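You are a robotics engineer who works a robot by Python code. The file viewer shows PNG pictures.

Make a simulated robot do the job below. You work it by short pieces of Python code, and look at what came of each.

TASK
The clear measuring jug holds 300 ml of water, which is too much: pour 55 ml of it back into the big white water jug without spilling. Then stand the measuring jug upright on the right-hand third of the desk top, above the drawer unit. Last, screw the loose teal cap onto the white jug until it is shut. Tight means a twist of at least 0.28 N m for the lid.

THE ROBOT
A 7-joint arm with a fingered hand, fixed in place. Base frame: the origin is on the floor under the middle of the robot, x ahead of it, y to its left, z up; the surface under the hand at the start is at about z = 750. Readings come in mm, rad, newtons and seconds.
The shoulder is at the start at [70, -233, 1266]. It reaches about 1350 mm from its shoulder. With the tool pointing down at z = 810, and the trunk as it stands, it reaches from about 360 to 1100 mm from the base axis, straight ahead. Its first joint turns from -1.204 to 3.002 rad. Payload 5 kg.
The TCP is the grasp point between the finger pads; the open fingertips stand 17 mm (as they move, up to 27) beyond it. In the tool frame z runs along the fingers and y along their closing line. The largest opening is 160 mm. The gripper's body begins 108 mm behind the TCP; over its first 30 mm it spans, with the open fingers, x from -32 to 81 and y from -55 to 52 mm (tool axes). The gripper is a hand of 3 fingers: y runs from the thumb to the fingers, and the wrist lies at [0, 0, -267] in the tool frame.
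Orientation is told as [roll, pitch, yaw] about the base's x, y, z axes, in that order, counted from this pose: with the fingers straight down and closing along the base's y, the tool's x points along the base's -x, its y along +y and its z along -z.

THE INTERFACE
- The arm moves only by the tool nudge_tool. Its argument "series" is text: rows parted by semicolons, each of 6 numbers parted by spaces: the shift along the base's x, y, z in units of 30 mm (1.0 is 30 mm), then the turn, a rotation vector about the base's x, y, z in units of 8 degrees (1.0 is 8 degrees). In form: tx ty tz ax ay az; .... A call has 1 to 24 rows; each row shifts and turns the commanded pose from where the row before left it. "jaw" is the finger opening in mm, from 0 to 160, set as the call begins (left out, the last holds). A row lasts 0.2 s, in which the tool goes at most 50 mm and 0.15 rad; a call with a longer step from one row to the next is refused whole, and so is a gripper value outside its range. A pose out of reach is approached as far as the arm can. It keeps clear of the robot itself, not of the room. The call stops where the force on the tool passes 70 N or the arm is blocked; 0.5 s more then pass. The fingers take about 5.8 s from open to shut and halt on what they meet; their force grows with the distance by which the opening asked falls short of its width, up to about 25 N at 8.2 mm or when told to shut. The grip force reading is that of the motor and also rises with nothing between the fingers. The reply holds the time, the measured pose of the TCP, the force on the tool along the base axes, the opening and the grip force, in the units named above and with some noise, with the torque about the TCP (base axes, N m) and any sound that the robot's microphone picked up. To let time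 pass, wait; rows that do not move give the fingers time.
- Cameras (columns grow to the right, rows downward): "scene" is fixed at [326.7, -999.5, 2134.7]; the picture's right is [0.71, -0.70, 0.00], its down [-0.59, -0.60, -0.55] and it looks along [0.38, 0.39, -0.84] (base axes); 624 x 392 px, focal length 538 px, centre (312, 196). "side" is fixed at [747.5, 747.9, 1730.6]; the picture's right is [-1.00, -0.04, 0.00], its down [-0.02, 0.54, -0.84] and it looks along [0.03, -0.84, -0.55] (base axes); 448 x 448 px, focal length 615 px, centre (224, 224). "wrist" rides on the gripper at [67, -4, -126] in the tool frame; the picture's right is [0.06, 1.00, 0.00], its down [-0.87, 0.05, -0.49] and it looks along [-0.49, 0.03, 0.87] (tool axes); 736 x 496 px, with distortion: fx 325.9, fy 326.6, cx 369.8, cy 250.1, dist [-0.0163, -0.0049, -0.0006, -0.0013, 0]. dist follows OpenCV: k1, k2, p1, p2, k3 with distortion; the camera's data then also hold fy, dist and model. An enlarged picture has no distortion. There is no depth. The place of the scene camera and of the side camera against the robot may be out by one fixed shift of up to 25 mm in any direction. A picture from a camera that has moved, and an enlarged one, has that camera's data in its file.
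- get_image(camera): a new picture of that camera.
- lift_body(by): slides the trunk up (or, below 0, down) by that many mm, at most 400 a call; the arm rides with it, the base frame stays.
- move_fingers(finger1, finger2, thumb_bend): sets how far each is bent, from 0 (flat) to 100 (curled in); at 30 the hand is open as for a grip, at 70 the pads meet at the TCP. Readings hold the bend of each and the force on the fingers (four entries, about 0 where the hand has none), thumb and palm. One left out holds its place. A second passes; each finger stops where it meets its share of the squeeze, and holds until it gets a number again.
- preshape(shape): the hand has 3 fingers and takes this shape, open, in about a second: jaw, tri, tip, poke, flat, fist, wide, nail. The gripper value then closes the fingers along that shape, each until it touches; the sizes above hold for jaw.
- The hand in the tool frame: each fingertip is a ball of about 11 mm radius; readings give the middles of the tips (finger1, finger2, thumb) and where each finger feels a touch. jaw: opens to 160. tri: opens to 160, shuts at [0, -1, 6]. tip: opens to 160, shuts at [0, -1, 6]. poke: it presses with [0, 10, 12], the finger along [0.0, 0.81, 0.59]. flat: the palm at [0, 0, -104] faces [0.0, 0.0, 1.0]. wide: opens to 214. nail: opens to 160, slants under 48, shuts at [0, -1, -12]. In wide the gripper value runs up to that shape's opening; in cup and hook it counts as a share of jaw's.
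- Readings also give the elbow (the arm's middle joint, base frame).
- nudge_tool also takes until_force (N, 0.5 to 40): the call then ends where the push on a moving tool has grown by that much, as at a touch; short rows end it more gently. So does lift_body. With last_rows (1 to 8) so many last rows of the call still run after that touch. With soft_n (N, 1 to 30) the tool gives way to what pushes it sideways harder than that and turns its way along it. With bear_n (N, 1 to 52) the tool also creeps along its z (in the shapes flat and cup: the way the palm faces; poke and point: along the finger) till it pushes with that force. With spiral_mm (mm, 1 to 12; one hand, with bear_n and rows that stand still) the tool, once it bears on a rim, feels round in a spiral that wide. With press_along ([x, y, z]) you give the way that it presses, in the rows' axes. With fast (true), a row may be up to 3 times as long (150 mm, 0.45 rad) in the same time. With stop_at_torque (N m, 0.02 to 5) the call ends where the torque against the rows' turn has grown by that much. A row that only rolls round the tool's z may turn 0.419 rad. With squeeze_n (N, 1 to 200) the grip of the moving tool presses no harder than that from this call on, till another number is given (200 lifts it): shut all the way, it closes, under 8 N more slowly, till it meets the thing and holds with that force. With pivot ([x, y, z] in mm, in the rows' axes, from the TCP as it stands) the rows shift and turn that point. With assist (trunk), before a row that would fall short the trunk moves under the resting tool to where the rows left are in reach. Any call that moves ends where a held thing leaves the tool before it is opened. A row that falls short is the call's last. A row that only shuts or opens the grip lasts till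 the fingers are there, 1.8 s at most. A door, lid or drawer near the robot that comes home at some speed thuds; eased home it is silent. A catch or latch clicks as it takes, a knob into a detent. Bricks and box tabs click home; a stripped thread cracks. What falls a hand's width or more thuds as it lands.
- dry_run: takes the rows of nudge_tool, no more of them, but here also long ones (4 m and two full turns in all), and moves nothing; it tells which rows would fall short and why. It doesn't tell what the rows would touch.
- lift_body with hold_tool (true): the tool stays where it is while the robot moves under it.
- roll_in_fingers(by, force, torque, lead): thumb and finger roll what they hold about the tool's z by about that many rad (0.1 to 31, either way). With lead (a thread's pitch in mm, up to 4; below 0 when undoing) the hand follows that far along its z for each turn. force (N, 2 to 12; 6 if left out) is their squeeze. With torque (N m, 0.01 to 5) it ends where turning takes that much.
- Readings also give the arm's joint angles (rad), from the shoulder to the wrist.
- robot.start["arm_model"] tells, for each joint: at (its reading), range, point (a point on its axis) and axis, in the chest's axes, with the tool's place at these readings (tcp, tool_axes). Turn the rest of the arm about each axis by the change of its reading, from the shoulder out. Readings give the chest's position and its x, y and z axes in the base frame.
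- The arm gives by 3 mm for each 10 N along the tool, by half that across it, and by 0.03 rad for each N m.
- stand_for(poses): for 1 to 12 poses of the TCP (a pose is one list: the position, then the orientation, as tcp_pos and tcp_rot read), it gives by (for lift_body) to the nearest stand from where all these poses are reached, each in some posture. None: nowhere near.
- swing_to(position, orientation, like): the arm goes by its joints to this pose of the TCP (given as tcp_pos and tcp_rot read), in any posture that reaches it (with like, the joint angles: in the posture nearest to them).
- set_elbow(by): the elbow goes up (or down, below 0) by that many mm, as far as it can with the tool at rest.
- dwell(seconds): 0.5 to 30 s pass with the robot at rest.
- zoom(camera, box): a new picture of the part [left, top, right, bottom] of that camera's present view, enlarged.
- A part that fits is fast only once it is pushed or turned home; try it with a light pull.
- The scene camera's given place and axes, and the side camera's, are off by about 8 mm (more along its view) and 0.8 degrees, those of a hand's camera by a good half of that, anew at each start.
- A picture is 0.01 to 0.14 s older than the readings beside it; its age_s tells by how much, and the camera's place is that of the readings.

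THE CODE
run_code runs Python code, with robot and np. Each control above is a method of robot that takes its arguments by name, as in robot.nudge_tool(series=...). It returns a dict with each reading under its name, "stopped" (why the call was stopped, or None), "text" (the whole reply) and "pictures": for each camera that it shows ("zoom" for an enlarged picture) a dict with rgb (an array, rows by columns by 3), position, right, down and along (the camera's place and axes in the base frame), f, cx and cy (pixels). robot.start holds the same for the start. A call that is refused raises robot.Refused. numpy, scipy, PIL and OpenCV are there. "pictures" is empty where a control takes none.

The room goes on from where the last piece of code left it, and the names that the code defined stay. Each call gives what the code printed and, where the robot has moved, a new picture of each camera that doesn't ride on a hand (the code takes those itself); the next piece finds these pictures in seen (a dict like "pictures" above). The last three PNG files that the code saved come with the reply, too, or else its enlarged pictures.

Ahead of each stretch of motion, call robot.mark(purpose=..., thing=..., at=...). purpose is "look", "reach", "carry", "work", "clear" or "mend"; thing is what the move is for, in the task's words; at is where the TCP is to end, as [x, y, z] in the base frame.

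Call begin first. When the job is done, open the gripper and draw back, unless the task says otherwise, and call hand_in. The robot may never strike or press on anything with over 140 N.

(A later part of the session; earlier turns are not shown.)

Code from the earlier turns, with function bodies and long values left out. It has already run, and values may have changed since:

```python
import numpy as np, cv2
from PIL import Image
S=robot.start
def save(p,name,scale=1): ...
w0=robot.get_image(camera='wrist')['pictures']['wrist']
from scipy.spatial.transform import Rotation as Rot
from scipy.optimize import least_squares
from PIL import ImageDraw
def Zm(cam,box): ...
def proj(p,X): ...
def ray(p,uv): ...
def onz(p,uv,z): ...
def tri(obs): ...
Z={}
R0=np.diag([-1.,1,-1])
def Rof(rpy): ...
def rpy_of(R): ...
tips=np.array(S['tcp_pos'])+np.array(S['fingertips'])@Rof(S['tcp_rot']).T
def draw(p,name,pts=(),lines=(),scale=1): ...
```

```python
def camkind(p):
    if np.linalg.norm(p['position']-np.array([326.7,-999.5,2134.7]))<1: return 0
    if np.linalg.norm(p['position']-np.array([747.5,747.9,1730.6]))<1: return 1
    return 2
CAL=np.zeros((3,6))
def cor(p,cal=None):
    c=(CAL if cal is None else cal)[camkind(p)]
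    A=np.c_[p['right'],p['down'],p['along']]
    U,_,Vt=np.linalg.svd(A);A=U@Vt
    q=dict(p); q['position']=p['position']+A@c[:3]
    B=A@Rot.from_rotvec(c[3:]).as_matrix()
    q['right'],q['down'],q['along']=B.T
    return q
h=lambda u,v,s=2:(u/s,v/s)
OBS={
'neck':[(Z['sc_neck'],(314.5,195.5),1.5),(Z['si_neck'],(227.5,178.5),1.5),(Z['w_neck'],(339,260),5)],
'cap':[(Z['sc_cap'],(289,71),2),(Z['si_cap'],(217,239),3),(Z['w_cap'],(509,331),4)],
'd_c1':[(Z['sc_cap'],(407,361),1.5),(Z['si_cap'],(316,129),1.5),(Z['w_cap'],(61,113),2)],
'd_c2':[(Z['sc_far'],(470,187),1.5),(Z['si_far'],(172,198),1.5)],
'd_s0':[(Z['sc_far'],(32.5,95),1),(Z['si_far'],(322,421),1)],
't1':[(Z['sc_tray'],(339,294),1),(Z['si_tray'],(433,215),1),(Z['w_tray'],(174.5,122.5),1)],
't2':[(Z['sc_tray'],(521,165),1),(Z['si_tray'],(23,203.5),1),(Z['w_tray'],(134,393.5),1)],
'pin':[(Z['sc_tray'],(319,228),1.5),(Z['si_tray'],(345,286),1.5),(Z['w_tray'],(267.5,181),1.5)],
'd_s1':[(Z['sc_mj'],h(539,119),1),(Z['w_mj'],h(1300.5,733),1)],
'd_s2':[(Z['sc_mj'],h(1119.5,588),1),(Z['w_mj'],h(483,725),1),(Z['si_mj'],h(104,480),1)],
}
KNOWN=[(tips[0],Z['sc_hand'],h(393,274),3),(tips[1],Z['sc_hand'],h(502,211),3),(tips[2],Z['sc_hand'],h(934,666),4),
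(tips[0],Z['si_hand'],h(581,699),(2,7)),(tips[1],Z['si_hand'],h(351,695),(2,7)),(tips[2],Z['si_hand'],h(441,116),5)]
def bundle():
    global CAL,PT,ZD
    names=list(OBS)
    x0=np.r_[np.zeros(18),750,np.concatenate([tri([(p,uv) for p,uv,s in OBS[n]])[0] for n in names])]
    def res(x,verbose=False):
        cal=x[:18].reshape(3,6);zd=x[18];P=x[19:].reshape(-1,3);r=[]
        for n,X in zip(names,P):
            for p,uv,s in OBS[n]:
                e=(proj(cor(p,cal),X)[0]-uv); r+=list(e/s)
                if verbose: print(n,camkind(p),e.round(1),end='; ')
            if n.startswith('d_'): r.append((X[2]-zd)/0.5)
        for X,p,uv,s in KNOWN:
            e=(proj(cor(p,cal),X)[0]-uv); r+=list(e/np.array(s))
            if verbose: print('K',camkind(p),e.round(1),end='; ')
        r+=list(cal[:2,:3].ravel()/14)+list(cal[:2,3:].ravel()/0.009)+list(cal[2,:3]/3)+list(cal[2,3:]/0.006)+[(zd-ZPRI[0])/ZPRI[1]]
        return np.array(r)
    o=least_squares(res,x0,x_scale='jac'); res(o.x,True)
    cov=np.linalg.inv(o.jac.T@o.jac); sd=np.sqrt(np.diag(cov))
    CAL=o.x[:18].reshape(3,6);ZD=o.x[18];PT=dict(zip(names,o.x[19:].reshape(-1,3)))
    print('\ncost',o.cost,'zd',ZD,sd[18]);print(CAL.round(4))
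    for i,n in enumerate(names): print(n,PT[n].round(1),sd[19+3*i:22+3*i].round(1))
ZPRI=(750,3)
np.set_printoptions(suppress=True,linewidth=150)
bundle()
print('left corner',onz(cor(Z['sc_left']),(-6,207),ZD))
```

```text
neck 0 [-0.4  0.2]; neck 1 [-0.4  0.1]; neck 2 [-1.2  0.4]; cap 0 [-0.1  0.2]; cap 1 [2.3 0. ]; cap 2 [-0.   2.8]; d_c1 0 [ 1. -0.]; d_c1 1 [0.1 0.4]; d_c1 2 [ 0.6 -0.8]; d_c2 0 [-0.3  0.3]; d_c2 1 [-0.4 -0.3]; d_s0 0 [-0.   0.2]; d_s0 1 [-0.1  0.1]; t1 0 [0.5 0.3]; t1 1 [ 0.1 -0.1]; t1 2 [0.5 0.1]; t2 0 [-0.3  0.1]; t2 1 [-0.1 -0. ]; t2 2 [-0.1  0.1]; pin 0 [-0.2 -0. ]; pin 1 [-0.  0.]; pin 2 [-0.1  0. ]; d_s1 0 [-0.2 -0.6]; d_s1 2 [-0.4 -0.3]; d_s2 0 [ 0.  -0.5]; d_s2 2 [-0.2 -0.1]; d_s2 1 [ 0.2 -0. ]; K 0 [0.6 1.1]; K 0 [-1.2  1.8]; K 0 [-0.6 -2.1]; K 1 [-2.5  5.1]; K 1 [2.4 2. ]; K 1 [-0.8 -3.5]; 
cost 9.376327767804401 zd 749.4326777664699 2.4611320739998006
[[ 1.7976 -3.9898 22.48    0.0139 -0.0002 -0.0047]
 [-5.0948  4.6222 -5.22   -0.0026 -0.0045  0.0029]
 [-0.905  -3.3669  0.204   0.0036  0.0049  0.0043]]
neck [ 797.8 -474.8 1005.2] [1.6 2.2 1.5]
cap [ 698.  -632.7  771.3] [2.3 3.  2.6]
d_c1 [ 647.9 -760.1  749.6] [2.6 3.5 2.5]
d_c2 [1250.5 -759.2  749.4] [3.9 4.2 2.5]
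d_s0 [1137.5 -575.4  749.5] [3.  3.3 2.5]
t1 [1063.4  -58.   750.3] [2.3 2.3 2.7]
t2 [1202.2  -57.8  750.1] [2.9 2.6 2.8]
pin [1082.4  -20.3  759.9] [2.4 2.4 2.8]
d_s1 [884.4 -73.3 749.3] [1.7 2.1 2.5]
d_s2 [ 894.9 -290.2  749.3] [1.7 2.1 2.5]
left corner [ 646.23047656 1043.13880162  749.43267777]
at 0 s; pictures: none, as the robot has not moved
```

```python
def fitcirc(sets,c0,r0,fixz=None):
    def res(x):
        z=x[2] if fixz is None else fixz
        r=[]
        for p,pts in sets:
            q=cor(p)
            for uv in pts:
                X=onz(q,uv,z); r.append(np.hypot(*(X[:2]-x[:2]))-x[3])
        if fixz is not None: r.append(x[2]-fixz)
        return r
    o=least_squares(res,np.r_[c0,r0]); return o.x.round(2),np.std(o.fun).round(2)
H=lambda L:[h(*a) for a in L]
sc,si,wm=Z['sc_mj'],Z['si_mj'],Z['w_mj']
rim=fitcirc([(sc,H([(391,268),(660,46),(640,462),(500,432),(420,362),(800,405),(412,187),(520,80)])),
 (si,H([(657,230),(400,413),(540,381),(250,386),(380,57),(600,122)])),
 (wm,H([(432,630),(1027,660),(720,352),(570,395),(900,406),(475,778),(985,790),(462,510)]))],[810,-200,890],60)
wat=fitcirc([(sc,H([(487,507),(897,485),(700,324),(686,664),(560,630),(820,620),(560,370),(820,352)])),
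 (si,H([(170,570),(612,570),(392,413),(390,726),(250,694),(540,682),(250,448)])),
 (wm,H([(541,490),(968,515),(760,714),(600,644),(900,660)]))],[810,-200,790],52)
bot=fitcirc([(sc,H([(700,755),(560,709),(850,702),(620,744),(790,738)])),
 (si,H([(395,857),(250,822),(540,820)])),
 (wm,H([(760,256),(660,283),(880,296)]))],[810,-200,750],52)
print('rim',rim,'water',wat,'bot',bot)
print('spout',tri([(cor(si),h(58,218)),(cor(wm),h(717,973)),(cor(sc),h(889,85))]))
print('handle end',tri([(cor(si),h(797,640)),(cor(wm),h(785,80)),(cor(sc),h(395,738))]))
for n,a,b in [(1000,(589,122),(262,473)),(875,(596,157),(265,515)),(750,(604,193),(269,558)),(625,(611,229),(273,602)),(500,(618,266),(276,646)),(375,(625,304),(280,692))]:
    X,e=tri([(cor(sc),h(*a)),(cor(si),h(*b))]); print(n,X.round(1),np.round(e,2),np.hypot(*(X[:2]-rim[0][:2])))
neck=fitcirc([(Z['sc_neck'],[(262.5,196),(366.5,196),(314.5,151.5),(314.5,239.5)]),(Z['si_neck'],[(173.5,178),(281.5,179),(227,151),(227,206)]),(Z['w_neck'],[(230,232),(448,290),(295,163),(382,358)])],PT['neck'],20)
print('neck',neck)
cap=fitcirc([(Z['sc_cap'],[(239,72),(338,70),(288,26)]),(Z['si_cap'],[(217,211),(271,241),(220,268)]),(Z['w_cap'],[(425,300),(475,245),(545,417),(470,385)])],PT['cap'],20)
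print('cap',cap)
def circ(c,r,n=90):
    a=np.linspace(0,2*np.pi,n,endpoint=False); return np.c_[c[0]+r*np.cos(a),c[1]+r*np.sin(a),np.full(n,c[2])]
L=[circ(x[0][:3],x[0][3]) for x in (rim,wat,bot)]
draw(cor(sc),'a.png',lines=L,scale=2);draw(cor(si),'b.png',lines=L,scale=2);draw(cor(wm),'c.png',lines=L,scale=2)
```

```text
rim (array([ 819.99, -217.32,  894.45,   59.48]), np.float64(0.52)) water (array([ 820.57, -218.01,  793.02,   50.63]), np.float64(0.29)) bot (array([ 820.3 , -218.43,  749.91,   50.09]), np.float64(0.52))
spout (array([ 892.90759475, -219.32431481,  892.92946668]), [0.6384864942406003, 0.7532162579389764, 0.7633113410394192])
handle end (array([ 727.12693109, -214.02556614,  776.88146412]), [0.23929089106778553, 0.3475651156390057, 0.37641582244271604])
1000 [ 843.8 -164.   870.8] [0.1 0.1] 58.367283082359336
875 [ 843.5 -164.9  857.8] [0.04 0.04] 57.494389299133005
750 [ 843.2 -165.9  844.3] [0.13 0.13] 56.44023410386743
625 [ 842.7 -166.6  830.5] [0.17 0.17] 55.55358722632558
500 [ 842.4 -167.5  816.4] [0.02 0.02] 54.575115833479174
375 [ 841.9 -168.4  801.5] [0.02 0.02] 53.59491175043558
neck (array([ 798.02, -474.62, 1005.38,   21.03]), np.float64(0.25))
cap (array([ 697.48, -633.  ,  770.92,   22.97]), np.float64(0.21))
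at 0 s; pictures: a.png, b.png, c.png
```

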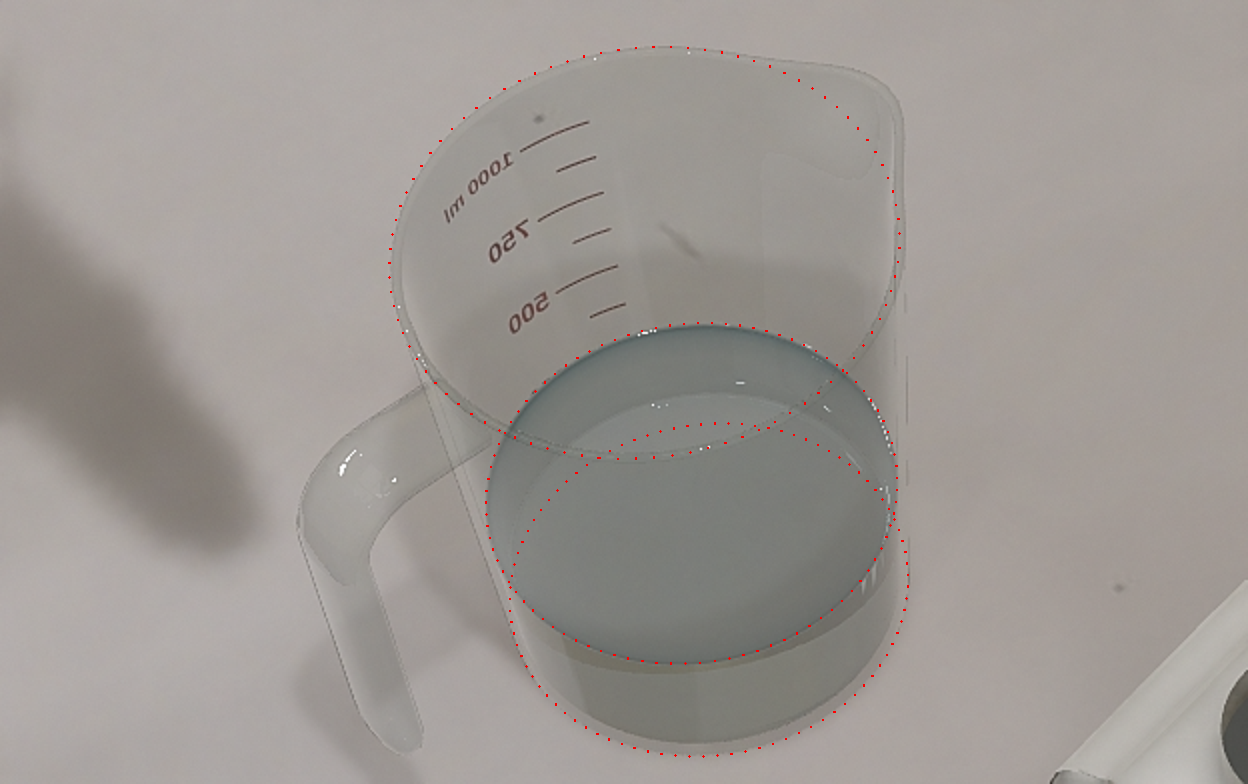

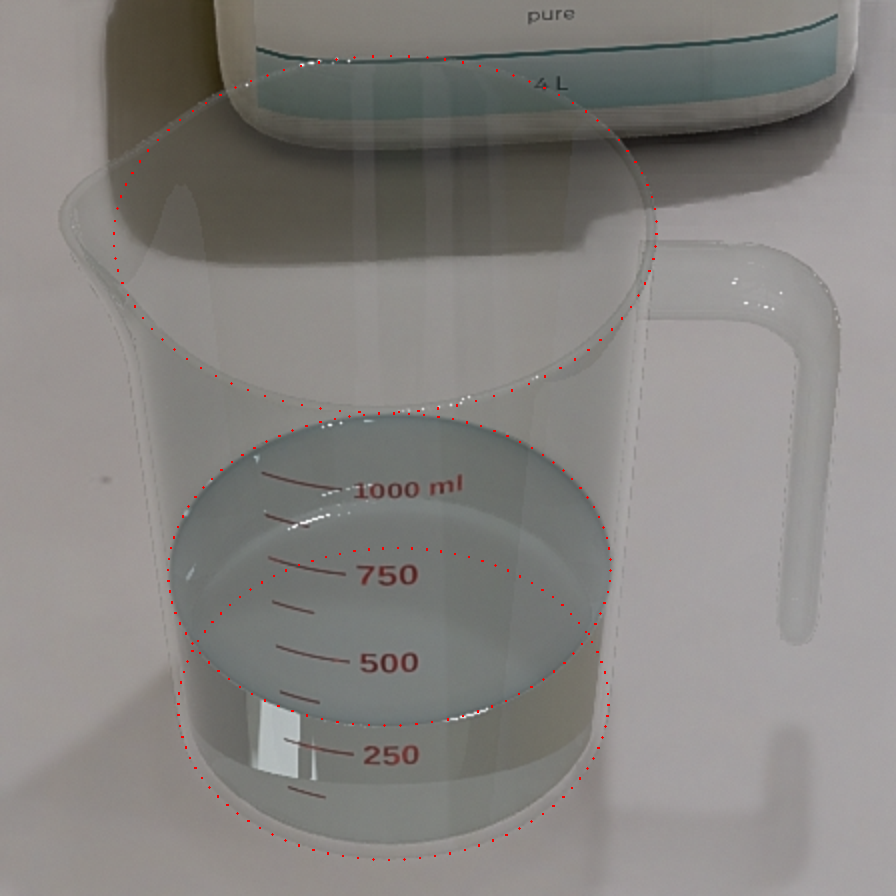

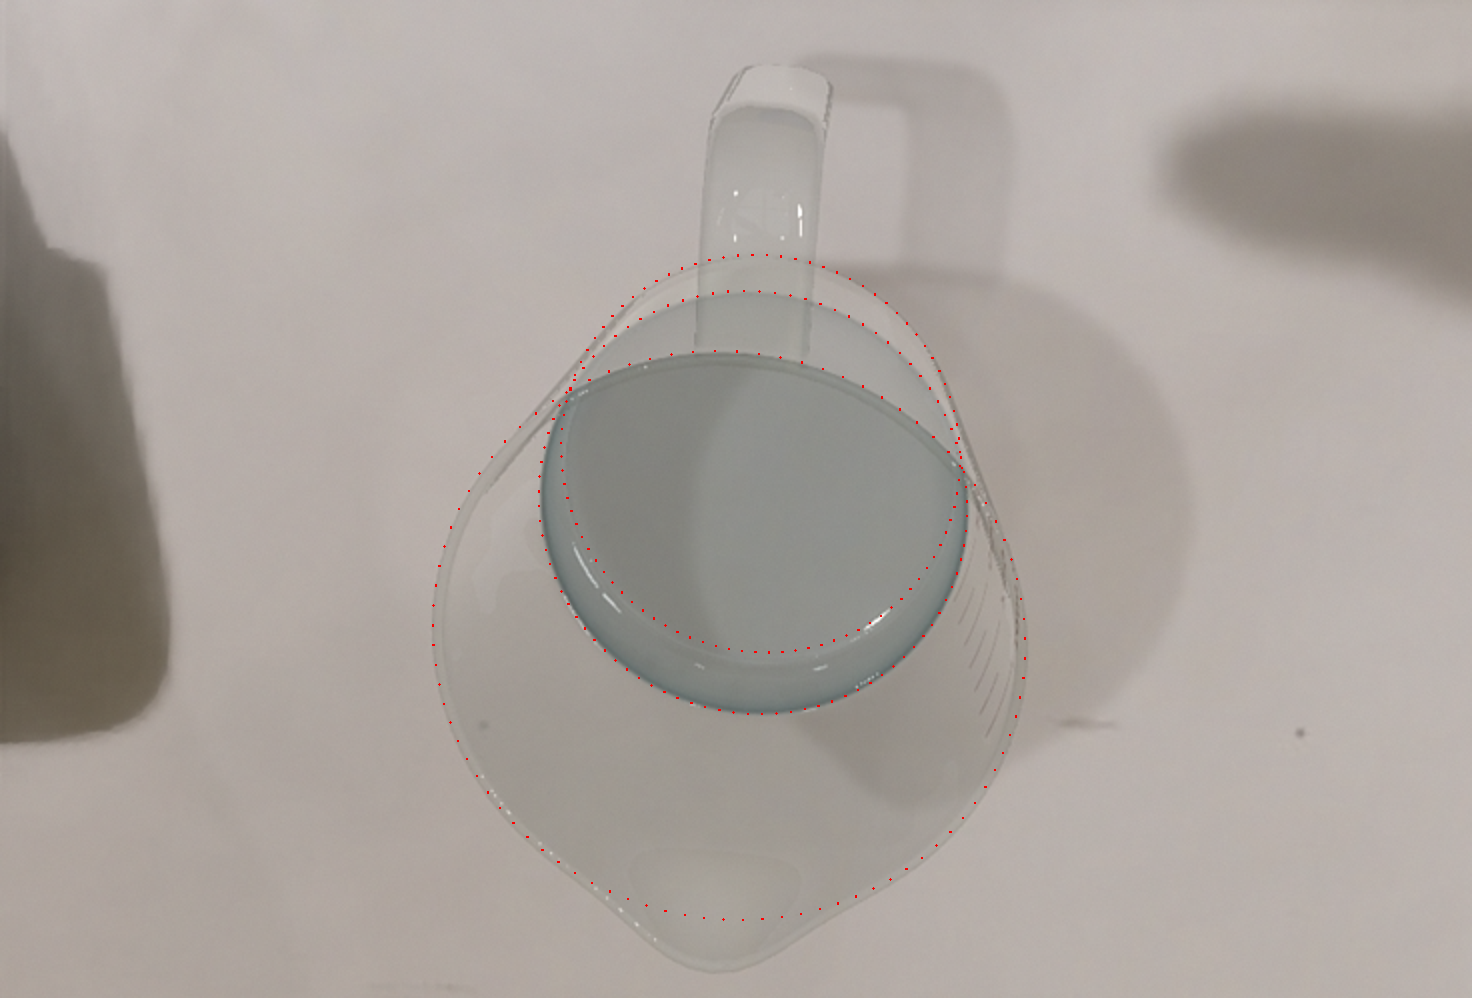

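```python
Z['sc_wj']=Zm('scene',[215,192,390,302])
Z['sc_dr']=Zm('scene',[225,255,443,392])
Z['w_wj']=Zm('wrist',[70,90,290,238])
def grid(z,xs,ys):
    L=[]
    for x in xs: L.append(np.c_[np.full(60,x),np.linspace(ys[0],ys[-1],60),np.full(60,z)])
    for y in ys: L.append(np.c_[np.linspace(xs[0],xs[-1],60),np.full(60,y),np.full(60,z)])
    return L
G=grid(ZD,[700,800,900],[-600,-500,-400])
draw(cor(Z['sc_wj']),'a.png',lines=G,scale=2);draw(cor(Z['sc_dr']),'b.png',scale=2);draw(cor(Z['w_wj']),'c.png',lines=G,scale=1.5)
```

```text
at 0 s; pictures: a.png, b.png, c.png
```

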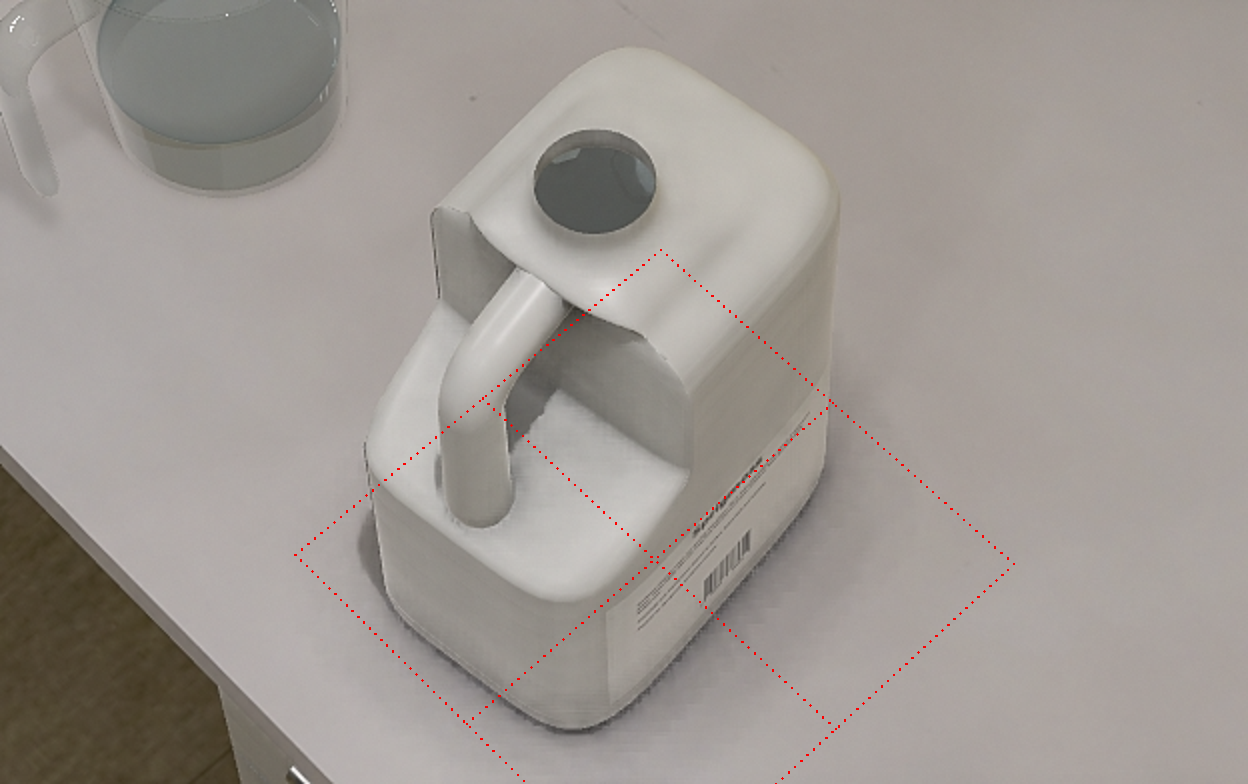

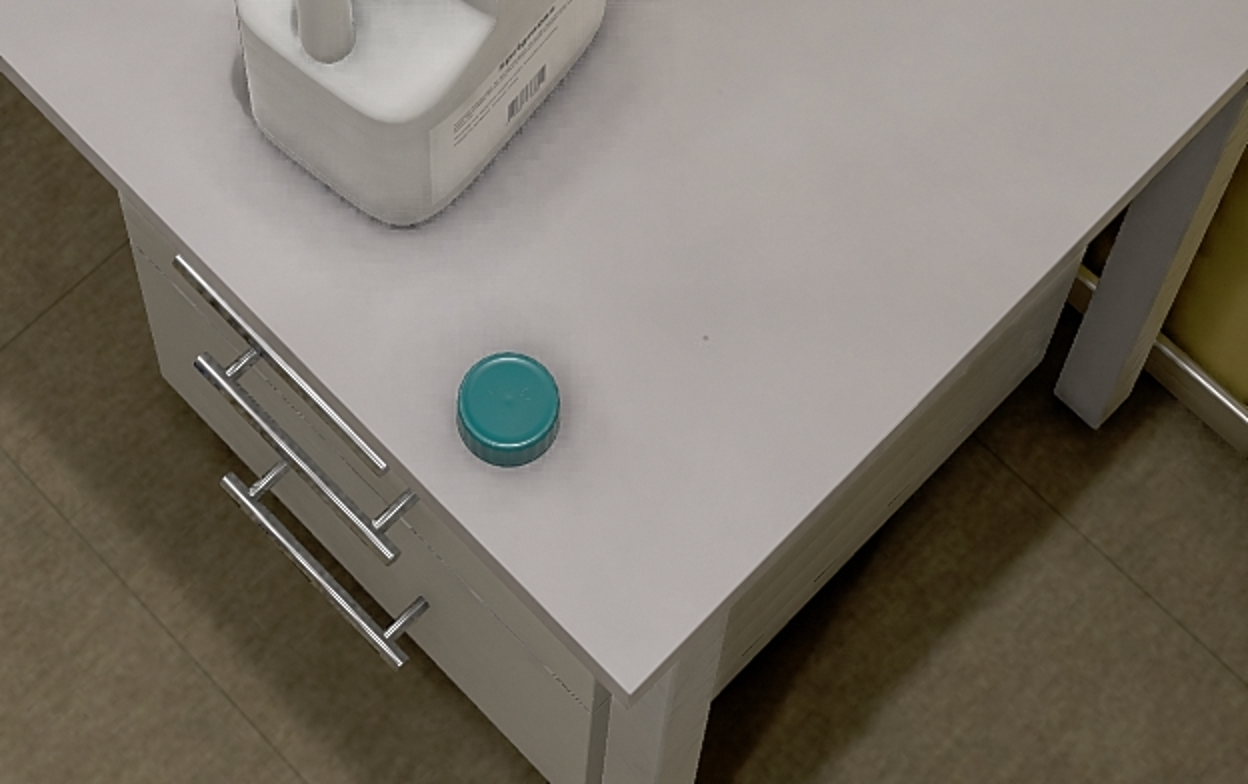

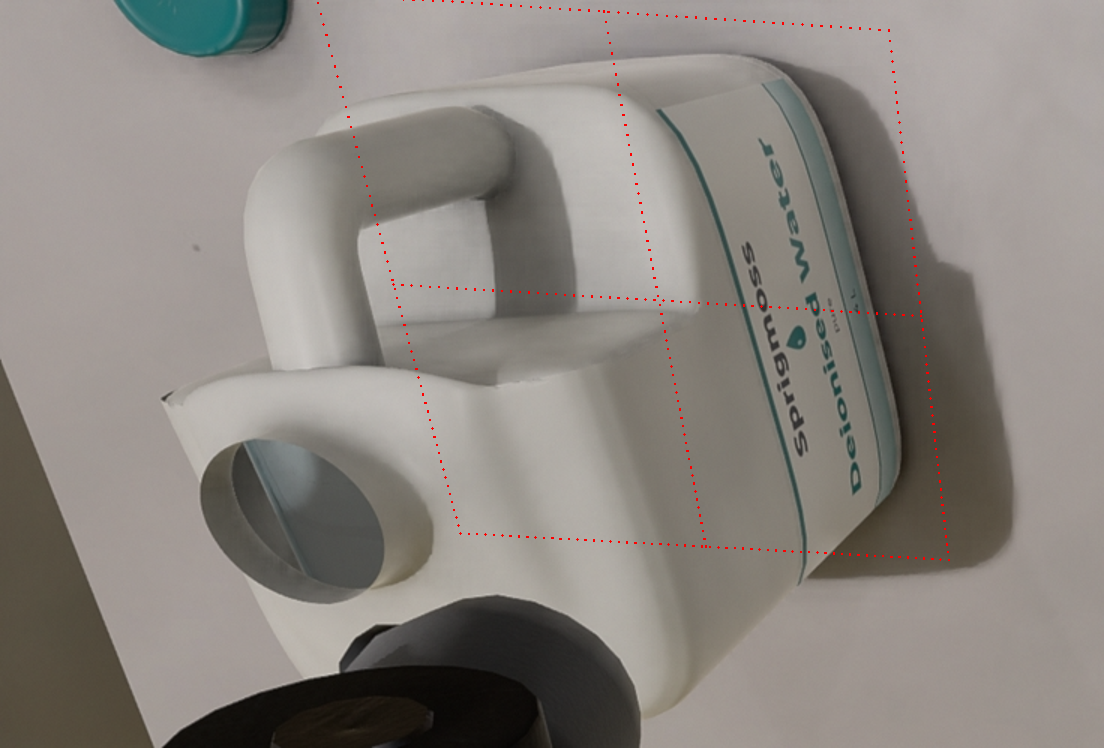

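```python
def onplane(p,uv,P0,n):
    d=ray(p,uv); n=np.array(n,float); return p['position']+d*((np.array(P0)-p['position'])@n)/(d@n)
q=cor(Z['sc_dr'])
for uv in [(120,195),(161,375),(594,680),(588,780)]:
    print('drawer front',[onplane(q,h(*uv),[x,0,0],[1,0,0]).round() for x in (665,680)])
print('drawer back',onplane(q,h(1042,360),[0,-690,0],[0,1,0]).round())
q=cor(Z['sc_wj'])
for uv in [(400,620),(535,718),(575,730),(615,714),(812,500),(826,465)]: print('foot',onz(q,h(*uv),ZD+5).round())
q=cor(Z['w_wj'])
for uv in [(735,54),(820,120),(900,440),(890,500)]: print('foot',onz(q,h(*uv,1.5),ZD+5).round())
NECK=np.array([798,-474.7,1005.3])
wy=np.radians(8); n=[-np.sin(wy),np.cos(wy),0]
q=cor(Z['si_neck'])
for uv in [(310,250),(360,258),(400,310),(400,400),(172,214),(283,214)]: print('handle axis/neck base',onplane(q,uv,NECK,n).round())
print('neck base front',onplane(q,(225,243),NECK+[0,21.5,0],[0,1,0]).round(1))
print('shoulder edge',onplane(q,(200,370),NECK+[0,56,0],n).round(1))
AM=S['arm_model']; AT=np.array(AM['at']);RG=np.array(AM['range']);AP=np.array(AM['point']);AX=np.array(AM['axis']);AX/=np.linalg.norm(AX,axis=1)[:,None]
CH=np.array(S['chest position']);CA=np.array(S['chest axes']).T
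def fk(qj,ch=None,full=False):
    ch=CH if ch is None else ch
    R=np.eye(3);t=np.zeros(3);P=[]
    for i in range(7):
        P.append(R@AP[i]+t)
        Ri=Rot.from_rotvec(AX[i]*(qj[i]-AT[i])).as_matrix()
        t=t+R@(AP[i]-Ri@AP[i]);R=R@Ri
    p=CA@(R@np.array(AM['tcp'])+t)+ch; Rt=CA@R@np.array(AM['tool_axes']).T
    if full: return p,Rt,np.array(P)@CA.T+ch
    return p,Rt
p,Rt,P=fk(S['joint angles'],full=True);print(p,rpy_of(Rt),P.round())
print(np.linalg.norm(np.diff(P,axis=0),axis=1))
```

```text
drawer front [array([ 665., -379.,  641.]), array([ 680., -351.,  573.])]
drawer front [array([ 665., -377.,  384.]), array([ 680., -349.,  304.])]
drawer front [array([ 665., -725.,  641.]), array([ 680., -713.,  573.])]
drawer front [array([ 665., -727.,  466.]), array([ 680., -715.,  390.])]
drawer back [1158. -690.  102.]
foot [ 709. -452.  754.]
foot [ 719. -518.  754.]
foot [ 727. -532.  754.]
foot [ 742. -538.  754.]
foot [ 861. -526.  754.]
foot [ 876. -519.  754.]
foot [ 711. -454.  754.]
foot [ 731. -427.  754.]
foot [ 848. -412.  754.]
foot [ 873. -419.  754.]
handle axis/neck base [ 765. -479.  971.]
handle axis/neck base [ 746. -482.  966.]
handle axis/neck base [ 729. -484.  940.]
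handle axis/neck base [ 728. -485.  897.]
handle axis/neck base [ 819. -472.  991.]
handle axis/neck base [ 776. -478.  988.]
neck base front [ 797.9 -453.2  989.1]
shoulder edge [ 806.2 -417.6  953.8]
[ 712.87007875 -182.32713998 1260.32414472] [-0.0030264  -0.00251022 -0.00169474] [[  69. -146. 1266.]
 [  69. -234. 1266.]
 [ 167. -324. 1371.]
 [ 418. -505. 1616.]
 [ 661. -155. 1601.]
 [ 712. -182. 1527.]
 [ 712. -182. 1472.]]
[ 87.90108306 168.48936079 394.95100549 425.78446378  94.24704856  55.0030914 ]
at 0 s; pictures: none, as the robot has not moved
```

```python
from scipy.spatial.transform import Slerp, RotationSpline
from scipy.interpolate import CubicSpline, PchipInterpolator
Rx=lambda d:Rot.from_euler('x',d,degrees=True).as_matrix()
Ry=lambda d:Rot.from_euler('y',d,degrees=True).as_matrix()
Rz=lambda d:Rot.from_euler('z',d,degrees=True).as_matrix()
CMD=[np.array(S['tcp_pos'],float),Rof([0,0,0])]
def rows(path,start=None):
    p,R=CMD if start is None else start; out=[]
    for p2,R2 in path:
        out.append(np.r_[(p2-p)/30,np.degrees(Rot.from_matrix(R2@R.T).as_rotvec())/8]);p,R=p2,R2
    return np.array(out)
def ser(rw): return '; '.join(' '.join('%.5f'%v for v in r) for r in rw)
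def dry(path):
    r=robot.dry_run(series=ser(rows(path))); print(r['text']); return r
J0=(np.array([820.2,-217.8,749.5]),Rz(-1.9))
LIP=np.array([72.,0,144.])
def grasp_in_J(pitch,hh=70,past=2,flip=False):
    Rg=Ry(-(90-pitch))@R0
    if flip: Rg=Rg@Rz(180)
    return np.array([past,0,hh])-14.5*Rg[:,2],Rg
def mul(A,B): return A[0]+A[1]@B[0],A[1]@B[1]
def inv(A): return -A[1].T@A[0],A[1].T
def jug_at_lip(lip,yaw,tilt):
    R=Rz(yaw)@Ry(tilt); return np.array(lip,float)-R@LIP,R
def iks(T,ch=None,n=40,seed=0):
    rng=np.random.default_rng(seed);sol=[]
    for i in range(n):
        q0=rng.uniform(RG[:,0],RG[:,1]) if i else np.clip(AT,RG[:,0]+.01,RG[:,1]-.01)
        def f(q):
            p,R=fk(q,ch); return np.r_[(p-T[0])/300,Rot.from_matrix(R@T[1].T).as_rotvec()]
        o=least_squares(f,q0,bounds=(RG[:,0],RG[:,1]),max_nfev=60)
        if o.cost<1e-6: sol.append(o.x)
    return sol
for pitch in (25,30,40):
    G_=grasp_in_J(pitch); Tg=mul(J0,G_)
    pre=(Tg[0]+np.array([-70,2,70]),Tg[1])
    up=(Tg[0]+np.array([-40,-40,200]),Tg[1])
    pr=[mul(jug_at_lip(NECK+[0,0,hz],-30,t),G_) for hz,t in((50,45),(12,65),(50,45))]
    over=mul((np.array([800,-640,950.]),Rz(10)),G_)
    pl=mul((np.array([1010,-590,749.5]),Rz(15)),G_)
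    print(pitch); r=dry([pre,Tg,up]+pr+[over,pl])
print(r.keys())
```

```text
25
would fall short: row 2, 3 (row 2: joint 3 at its end (1 is at the shoulder); short by 97.0 mm and 0.0 rad; another posture of the arm reaches the last pose; with assist the robot looks for a place from which the rows are in reach)
fingertips at the last pose, as now bent (base frame): [[974.0, -504.0, 810.0], [986.0, -501.0, 837.0], [1026.0, -679.0, 824.0]]
30
every row is in reach
fingertips at the last pose, as now bent (base frame): [[973.0, -505.0, 811.0], [988.0, -501.0, 837.0], [1026.0, -679.0, 825.0]]
40
every row is in reach
fingertips at the last pose, as now bent (base frame): [[972.0, -505.0, 814.0], [991.0, -500.0, 837.0], [1027.0, -679.0, 827.0]]
dict_keys(['stopped', 'text', 'every row is in reach', 'fingertips at the last pose, as now bent (base frame)', 'pictures'])
at 0 s; pictures: scene, side
```

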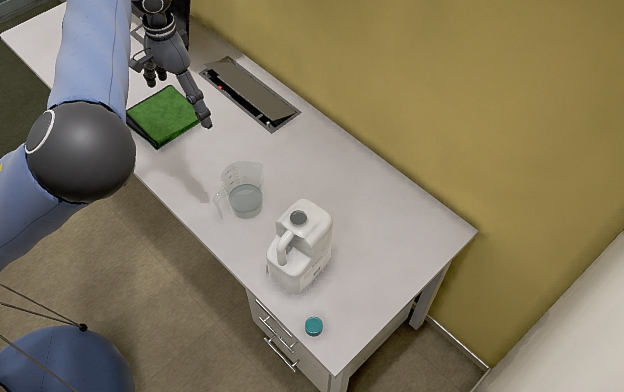

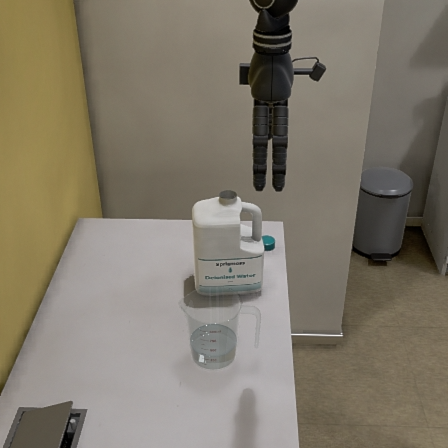

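```python
def interp(A,B,n,ease=True):
    s=np.arange(1,n+1)/n
    if ease: s=s*s*(3-2*s)
    rv=Rot.from_matrix(B[1]@A[1].T).as_rotvec()
    return [(A[0]+(B[0]-A[0])*t,Rot.from_rotvec(rv*t).as_matrix()@A[1]) for t in s]
MID=RG.mean(1);HW=(RG[:,1]-RG[:,0])/2
def track(q,path,ch=None,show=1):
    q=np.clip(np.array(q,float),RG[:,0]+.002,RG[:,1]-.002)
    for i,T in enumerate(path):
        q0=q.copy()
        def f(q):
            p,R=fk(q,ch); return np.r_[(p-T[0])/3,100*Rot.from_matrix(R@T[1].T).as_rotvec(),q-q0,0.25*((q-MID)/HW)**3]
        q=least_squares(f,q,bounds=(RG[:,0],RG[:,1])).x
        p,R,P=fk(q,ch,True)
        if (i+1)%show==0: print(T[0].round(),q.round(2),'elbow',P[3].round(),'j5',P[4].round(),'err',np.linalg.norm(p-T[0]).round(1))
    return q
G_=grasp_in_J(35); Tg=mul(J0,G_)
pre=(Tg[0]+np.array([-70,2,70]),Tg[1]); up=(Tg[0]+np.array([-40,-40,200]),Tg[1])
pr=[mul(jug_at_lip(NECK+[0,0,hz],-30,t),G_) for hz,t in((50,45),(12,65),(50,45))]
over=mul((np.array([800,-640,950.]),Rz(10)),G_); pl=mul((np.array([1010,-590,749.5]),Rz(15)),G_)
K=[tuple(CMD),pre,Tg,up]+pr+[over,pl]
path=sum([interp(a,b,8,False) for a,b in zip(K[:-1],K[1:])],[])
track(S['joint angles'],path,show=4)
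# inside of the measuring jug
zf=3.6
rin=lambda z:50.63+(z-43.5)*0.0688
zz=np.arange(zf+.25,145,.5)
cv_=np.cumsum(np.pi*rin(zz)**2*.5)/1000
print([(zm,round(float(np.interp(zm-749.5,zz+.25,cv_)))) for zm in (793,801.5,816.4,830.5,844.3,857.8,870.8)])
def vol(tilt,lip):
    t=np.radians(tilt); r=rin(zz)
    x0=lip[0]-(lip[1]-zz)/np.tan(t); a=np.clip(x0/r,-1,1)
    return float(np.sum(r*r*(np.arccos(a)-a*np.sqrt(1-a*a)))*.5/1000)
for t in range(56,71): print(t,round(vol(t,(71,144))),round(vol(t,(57.6,145))))
```

```text
[ 730. -201. 1077.] [ 2.24  0.72 -2.11  2.21 -1.17 -0.13  1.44] elbow [ 430. -580. 1525.] j5 [ 574. -199. 1402.] err 0.0
[ 740. -215.  898.] [ 1.84  0.74 -2.28  2.31 -0.88 -1.14  1.37] elbow [ 495. -590. 1358.] j5 [ 537. -226. 1142.] err 0.0
[ 775. -216.  863.] [ 1.76  0.77 -2.26  2.21 -0.64 -1.13  1.09] elbow [ 489. -605. 1320.] j5 [ 566. -249. 1101.] err 0.0
[ 810. -217.  828.] [ 1.68  0.77 -2.25  2.11 -0.45 -1.1   0.9 ] elbow [ 492. -605. 1291.] j5 [ 593. -263. 1059.] err 0.0
[ 790. -237.  928.] [ 1.78  0.87 -2.11  2.24 -0.82 -1.03  1.12] elbow [ 453. -641. 1329.] j5 [ 573. -266. 1168.] err 0.0
[ 770. -257. 1028.] [ 1.94  0.92 -2.03  2.33 -1.08 -0.89  1.29] elbow [ 417. -662. 1382.] j5 [ 543. -270. 1272.] err 0.0
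[ 739. -340. 1047.] [ 2.1   0.98 -2.01  2.22 -1.31 -0.33  1.48] elbow [ 372. -682. 1423.] j5 [ 575. -312. 1363.] err 0.0
[ 708. -423. 1067.] [ 2.19  1.   -2.07  1.99 -1.46  0.14  1.44] elbow [ 348. -689. 1444.] j5 [ 643. -384. 1419.] err 0.0
[ 712. -425. 1065.] [ 2.21  0.95 -2.15  1.85 -1.44  0.33  1.34] elbow [ 363. -674. 1460.] j5 [ 690. -404. 1421.] err 0.0
[ 716. -428. 1064.] [ 2.22  0.89 -2.23  1.71 -1.44  0.53  1.22] elbow [ 385. -651. 1475.] j5 [ 739. -422. 1414.] err 0.0
[ 712. -425. 1065.] [ 2.29  0.92 -2.26  1.86 -1.37  0.37  1.35] elbow [ 358. -665. 1486.] j5 [ 687. -402. 1420.] err 0.0
[ 708. -423. 1067.] [ 2.33  0.95 -2.27  2.   -1.34  0.18  1.46] elbow [ 340. -675. 1489.] j5 [ 640. -381. 1418.] err 0.0
[ 749. -532. 1048.] [ 2.33  1.31 -2.26  2.05 -1.11 -0.21  0.87] elbow [ 211. -770. 1367.] j5 [ 566. -535. 1357.] err 0.0
[ 790. -642. 1028.] [ 2.19  1.62 -2.23  1.91 -0.58 -0.13  0.04] elbow [  87. -797. 1250.] j5 [ 502. -705. 1235.] err 0.0
[ 895. -617.  928.] [ 1.88  1.35 -2.25  1.69 -0.24 -0.08  0.08] elbow [ 222. -775. 1291.] j5 [ 609. -688. 1135.] err 0.0
[1000. -593.  828.] [ 1.6   1.1  -2.17  1.39 -0.05  0.02  0.12] elbow [ 353. -720. 1254.] j5 [ 714. -667. 1035.] err 0.0
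[(793, 304), (801.5, 373), (816.4, 499), (830.5, 622), (844.3, 747), (857.8, 873), (870.8, 999)]
56 316 472
57 294 449
58 272 427
59 252 404
60 231 382
61 212 361
62 193 339
63 175 318
64 158 298
65 141 278
66 125 258
67 110 239
68 96 221
69 83 203
70 70 185
at 0 s; pictures: none, as the robot has not moved
```

```python
q=cor(si)
print([ (J0[1].T@(onplane(q,h(*uv),J0[0],J0[1][:,1])-J0[0])).round(1) for uv in [(660,280),(740,280),(800,303),(839,340),(820,630),(58,218),(115,310),(135,380)]])
for i in range(3):
    r=robot.dwell(seconds=1.0); print(r['text'] if i==0 else (r['t'],r['ft_force'],r['torque'],r['tcp_pos'],r['tcp_rot'],{k:v for k,v in r.items() if 'mean' in k}))
def bez(P,s):
    P=[np.array(p,float) for p in P]
    while len(P)>1: P=[a+(b-a)*s for a,b in zip(P[:-1],P[1:])]
    return P[0]
sm=lambda s:np.clip(s,0,1)**2*(3-2*np.clip(s,0,1))
def slerp(A,B,t): return Rot.from_rotvec(Rot.from_matrix(B@A.T).as_rotvec()*t).as_matrix()@A
G_=grasp_in_J(35,70,2); Tg=mul(J0,G_)
pre=(Tg[0]-45*Tg[1][:,2],Tg[1])
n=18
pathA=[(bez([CMD[0],[715,-214,960],pre[0]],sm(i/n)),slerp(CMD[1],pre[1],sm(i/n/0.9))) for i in range(1,n+1)]
print(np.abs(rows(pathA)).max(0))
dry(pathA+interp(pre,Tg,5));
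```

```text
[array([-60.6,  -0. , 133. ]), array([-78.2,  -0. , 134.1]), array([-91.5,  -0. , 128.2]), array([-100.3,   -0. ,  118. ]), array([-98.4,  -0. ,  29.9]), array([ 72.2,   0. , 143. ]), array([ 60.7,  -0. , 116.9]), array([57. , -0. , 96.4])]
t: 1.0
tcp_pos: [719.0, -186.0, 1256.1]
tcp_rot: [0.001, 0.0, -0.002]
ft_force: [0.3, 0.0, 0.7]
mean force: [-0.03, 0.27, 0.31]
torque: [-0.01, 0.03, 0.04]
grip_width: 159.8
grip_force: 0.0
shape: jaw
bend: [30.0, 30.0, 30.0]
finger forces: [0.1, 0.0, 0.0, 0.0, 0.0, 0.0]
fingertips: [[14.8, 90.0, 7.5], [-14.3, 89.2, 7.0], [-0.7, -92.2, 5.4]]
joint angles: [2.391, 0.564, -2.03, 1.789, -1.461, 0.658, 1.103]
elbow: [415.7, -504.3, 1616.1]
trunk travel left (down, up): [-656.0, 284.0]
chest position: [4.6, -5.4, 1265.7]
chest axes: [[1.0, 0.0, -0.0041], [0.0, 1.0, 0.0036], [0.0041, -0.0036, 1.0]]
(2.0, [-0.2, 0.0, 1.2], [-0.03, 0.03, -0.02], [719.0, -186.0, 1256.0], [0.001, 0.0, -0.002], {'mean force': [0.11, -0.02, 0.01]})
(3.0, [-0.1, 0.4, -0.8], [0.0, 0.02, -0.01], [719.0, -186.0, 1256.1], [0.001, 0.0, -0.002], {'mean force': [-0.03, -0.01, 0.41]})
[0.20954728 0.10398191 1.22859458 0.01051562 0.63415319 0.02020032]
every row is in reach
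fingertips at the last pose, as now bent (base frame): [[808.0, -126.0, 813.0], [826.0, -126.0, 837.0], [809.0, -308.0, 826.0]]
at 3 s; pictures: scene, side
```

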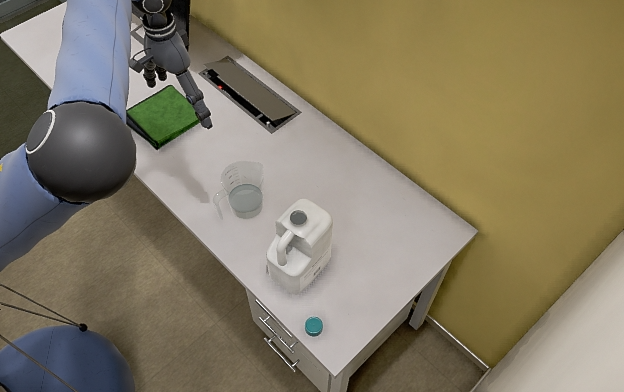

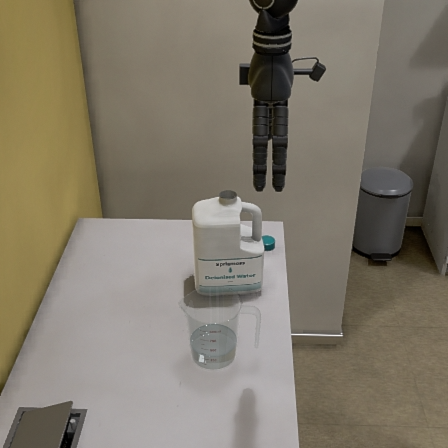

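```python
LOG=[]
def show(r):
    print({k:r.get(k) for k in ('t','stopped','tcp_pos','tcp_rot','ft_force','mean force','torque','grip_width','grip_force','finger forces','fingertips','joint angles','elbow','chest position') if r.get(k) is not None})
    ex=[l for l in r['text'].split('\n') if l.split(':')[0] not in S and not l.startswith('mean force')]
    if ex: print('EXTRA',ex)
def meas(r): return np.array(r['tcp_pos'],float),Rof(r['tcp_rot'])
def go(path,**kw):
    global last
    r=robot.nudge_tool(series=ser(rows(path)),**kw)
    CMD[0],CMD[1]=path[-1]; last=r; LOG.append(r); show(r)
    m=meas(r); print('  err',(m[0]-CMD[0]).round(1),np.degrees(Rot.from_matrix(m[1]@CMD[1].T).as_rotvec()).round(2))
    return r
G_=grasp_in_J(35,77,2); Tg=mul(J0,G_)
pre=(Tg[0]-35*Tg[1][:,2],Tg[1])
pathA=[(bez([CMD[0],[705,-214,950],pre[0]],sm(i/n)),slerp(CMD[1],pre[1],sm(i/n/0.9))) for i in range(1,n+1)]
d=dry(pathA+interp(pre,Tg,5))
if 'every row' in d['text']:
    robot.mark(purpose='reach',thing='clear measuring jug',at=Tg[0].round().tolist())
    r=go(pathA,jaw=150)
    print(r['pictures'].keys())
    w1=robot.get_image(camera='wrist')['pictures']['wrist']
    draw(cor(w1),'a.png',lines=L+[circ(NECK,21)],scale=1.7)
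```

```text
every row is in reach
fingertips at the last pose, as now bent (base frame): [[809.0, -126.0, 820.0], [826.0, -126.0, 844.0], [810.0, -308.0, 833.0]]
{'t': 7.8, 'tcp_pos': [780.3, -214.6, 856.2], 'tcp_rot': [-0.001, -0.96, -0.034], 'ft_force': [0.0, -0.8, -0.3], 'torque': [-0.03, -0.01, 0.02], 'grip_width': 148.3, 'grip_force': 0.0, 'finger forces': [0.1, 0.1, 0.0, 0.0, 0.0, 0.1], 'fingertips': [[14.6, 85.6, 7.5], [-14.9, 85.5, 7.6], [0.1, -86.9, 4.9]], 'joint angles': [1.67, 0.805, -2.149, 2.206, -0.689, -1.152, 1.056], 'elbow': [481.5, -619.5, 1288.6], 'chest position': [6.1, -4.6, 1266.9]}
EXTRA ["joints allow a turn about the tool's z of: [5.236, -4.363]"]
  err [-1.4  1.9  1.3] [-0.03 -0.   -0.09]
dict_keys([])
at 8 s; pictures: scene, side, a.png
```

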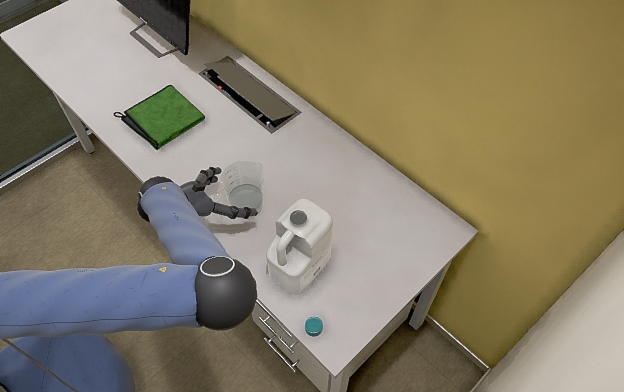

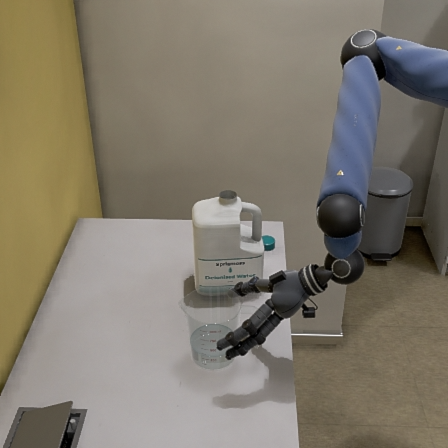

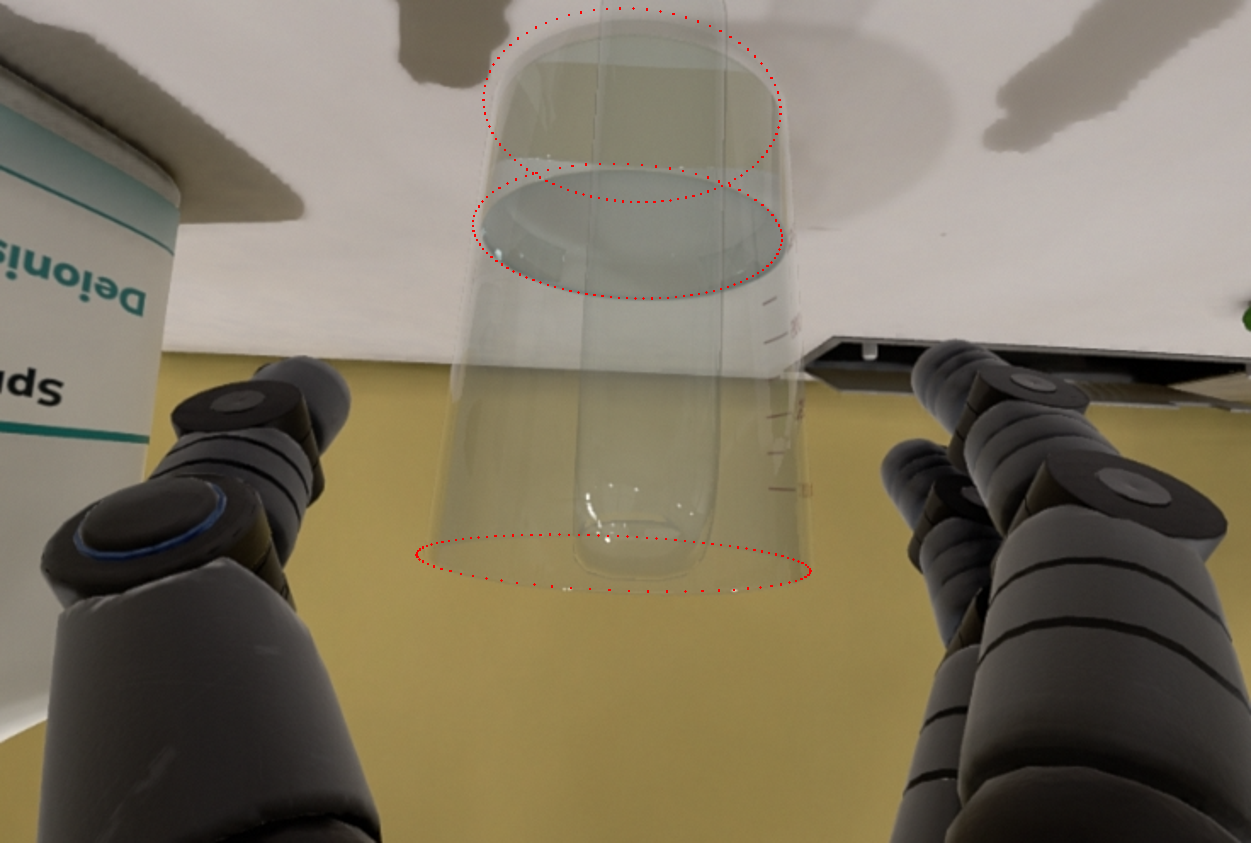

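```python
def tipsW(r): 
    p,R=meas(r); return p+np.array(r['fingertips'])@R.T
r1=last; tips1=tipsW(r1)
Z['sc_h1']=Zm('scene',[175,158,279,223]); Z['si_h1']=Zm('side',[195,278,280,363]); Z['w1a']=Zm('wrist',[440,125,600,233])
Z['w1b']=Zm('wrist',[390,160,600,302]); Z['w1c']=Zm('wrist',[0,100,250,270])
draw(cor(Z['sc_h1']),'a.png',tips1,scale=2);draw(cor(Z['si_h1']),'b.png',tips1,scale=2);draw(cor(Z['w1a']),'c.png',list(PT.values()),scale=2)
```

```text
at 8 s; pictures: a.png, b.png, c.png
```

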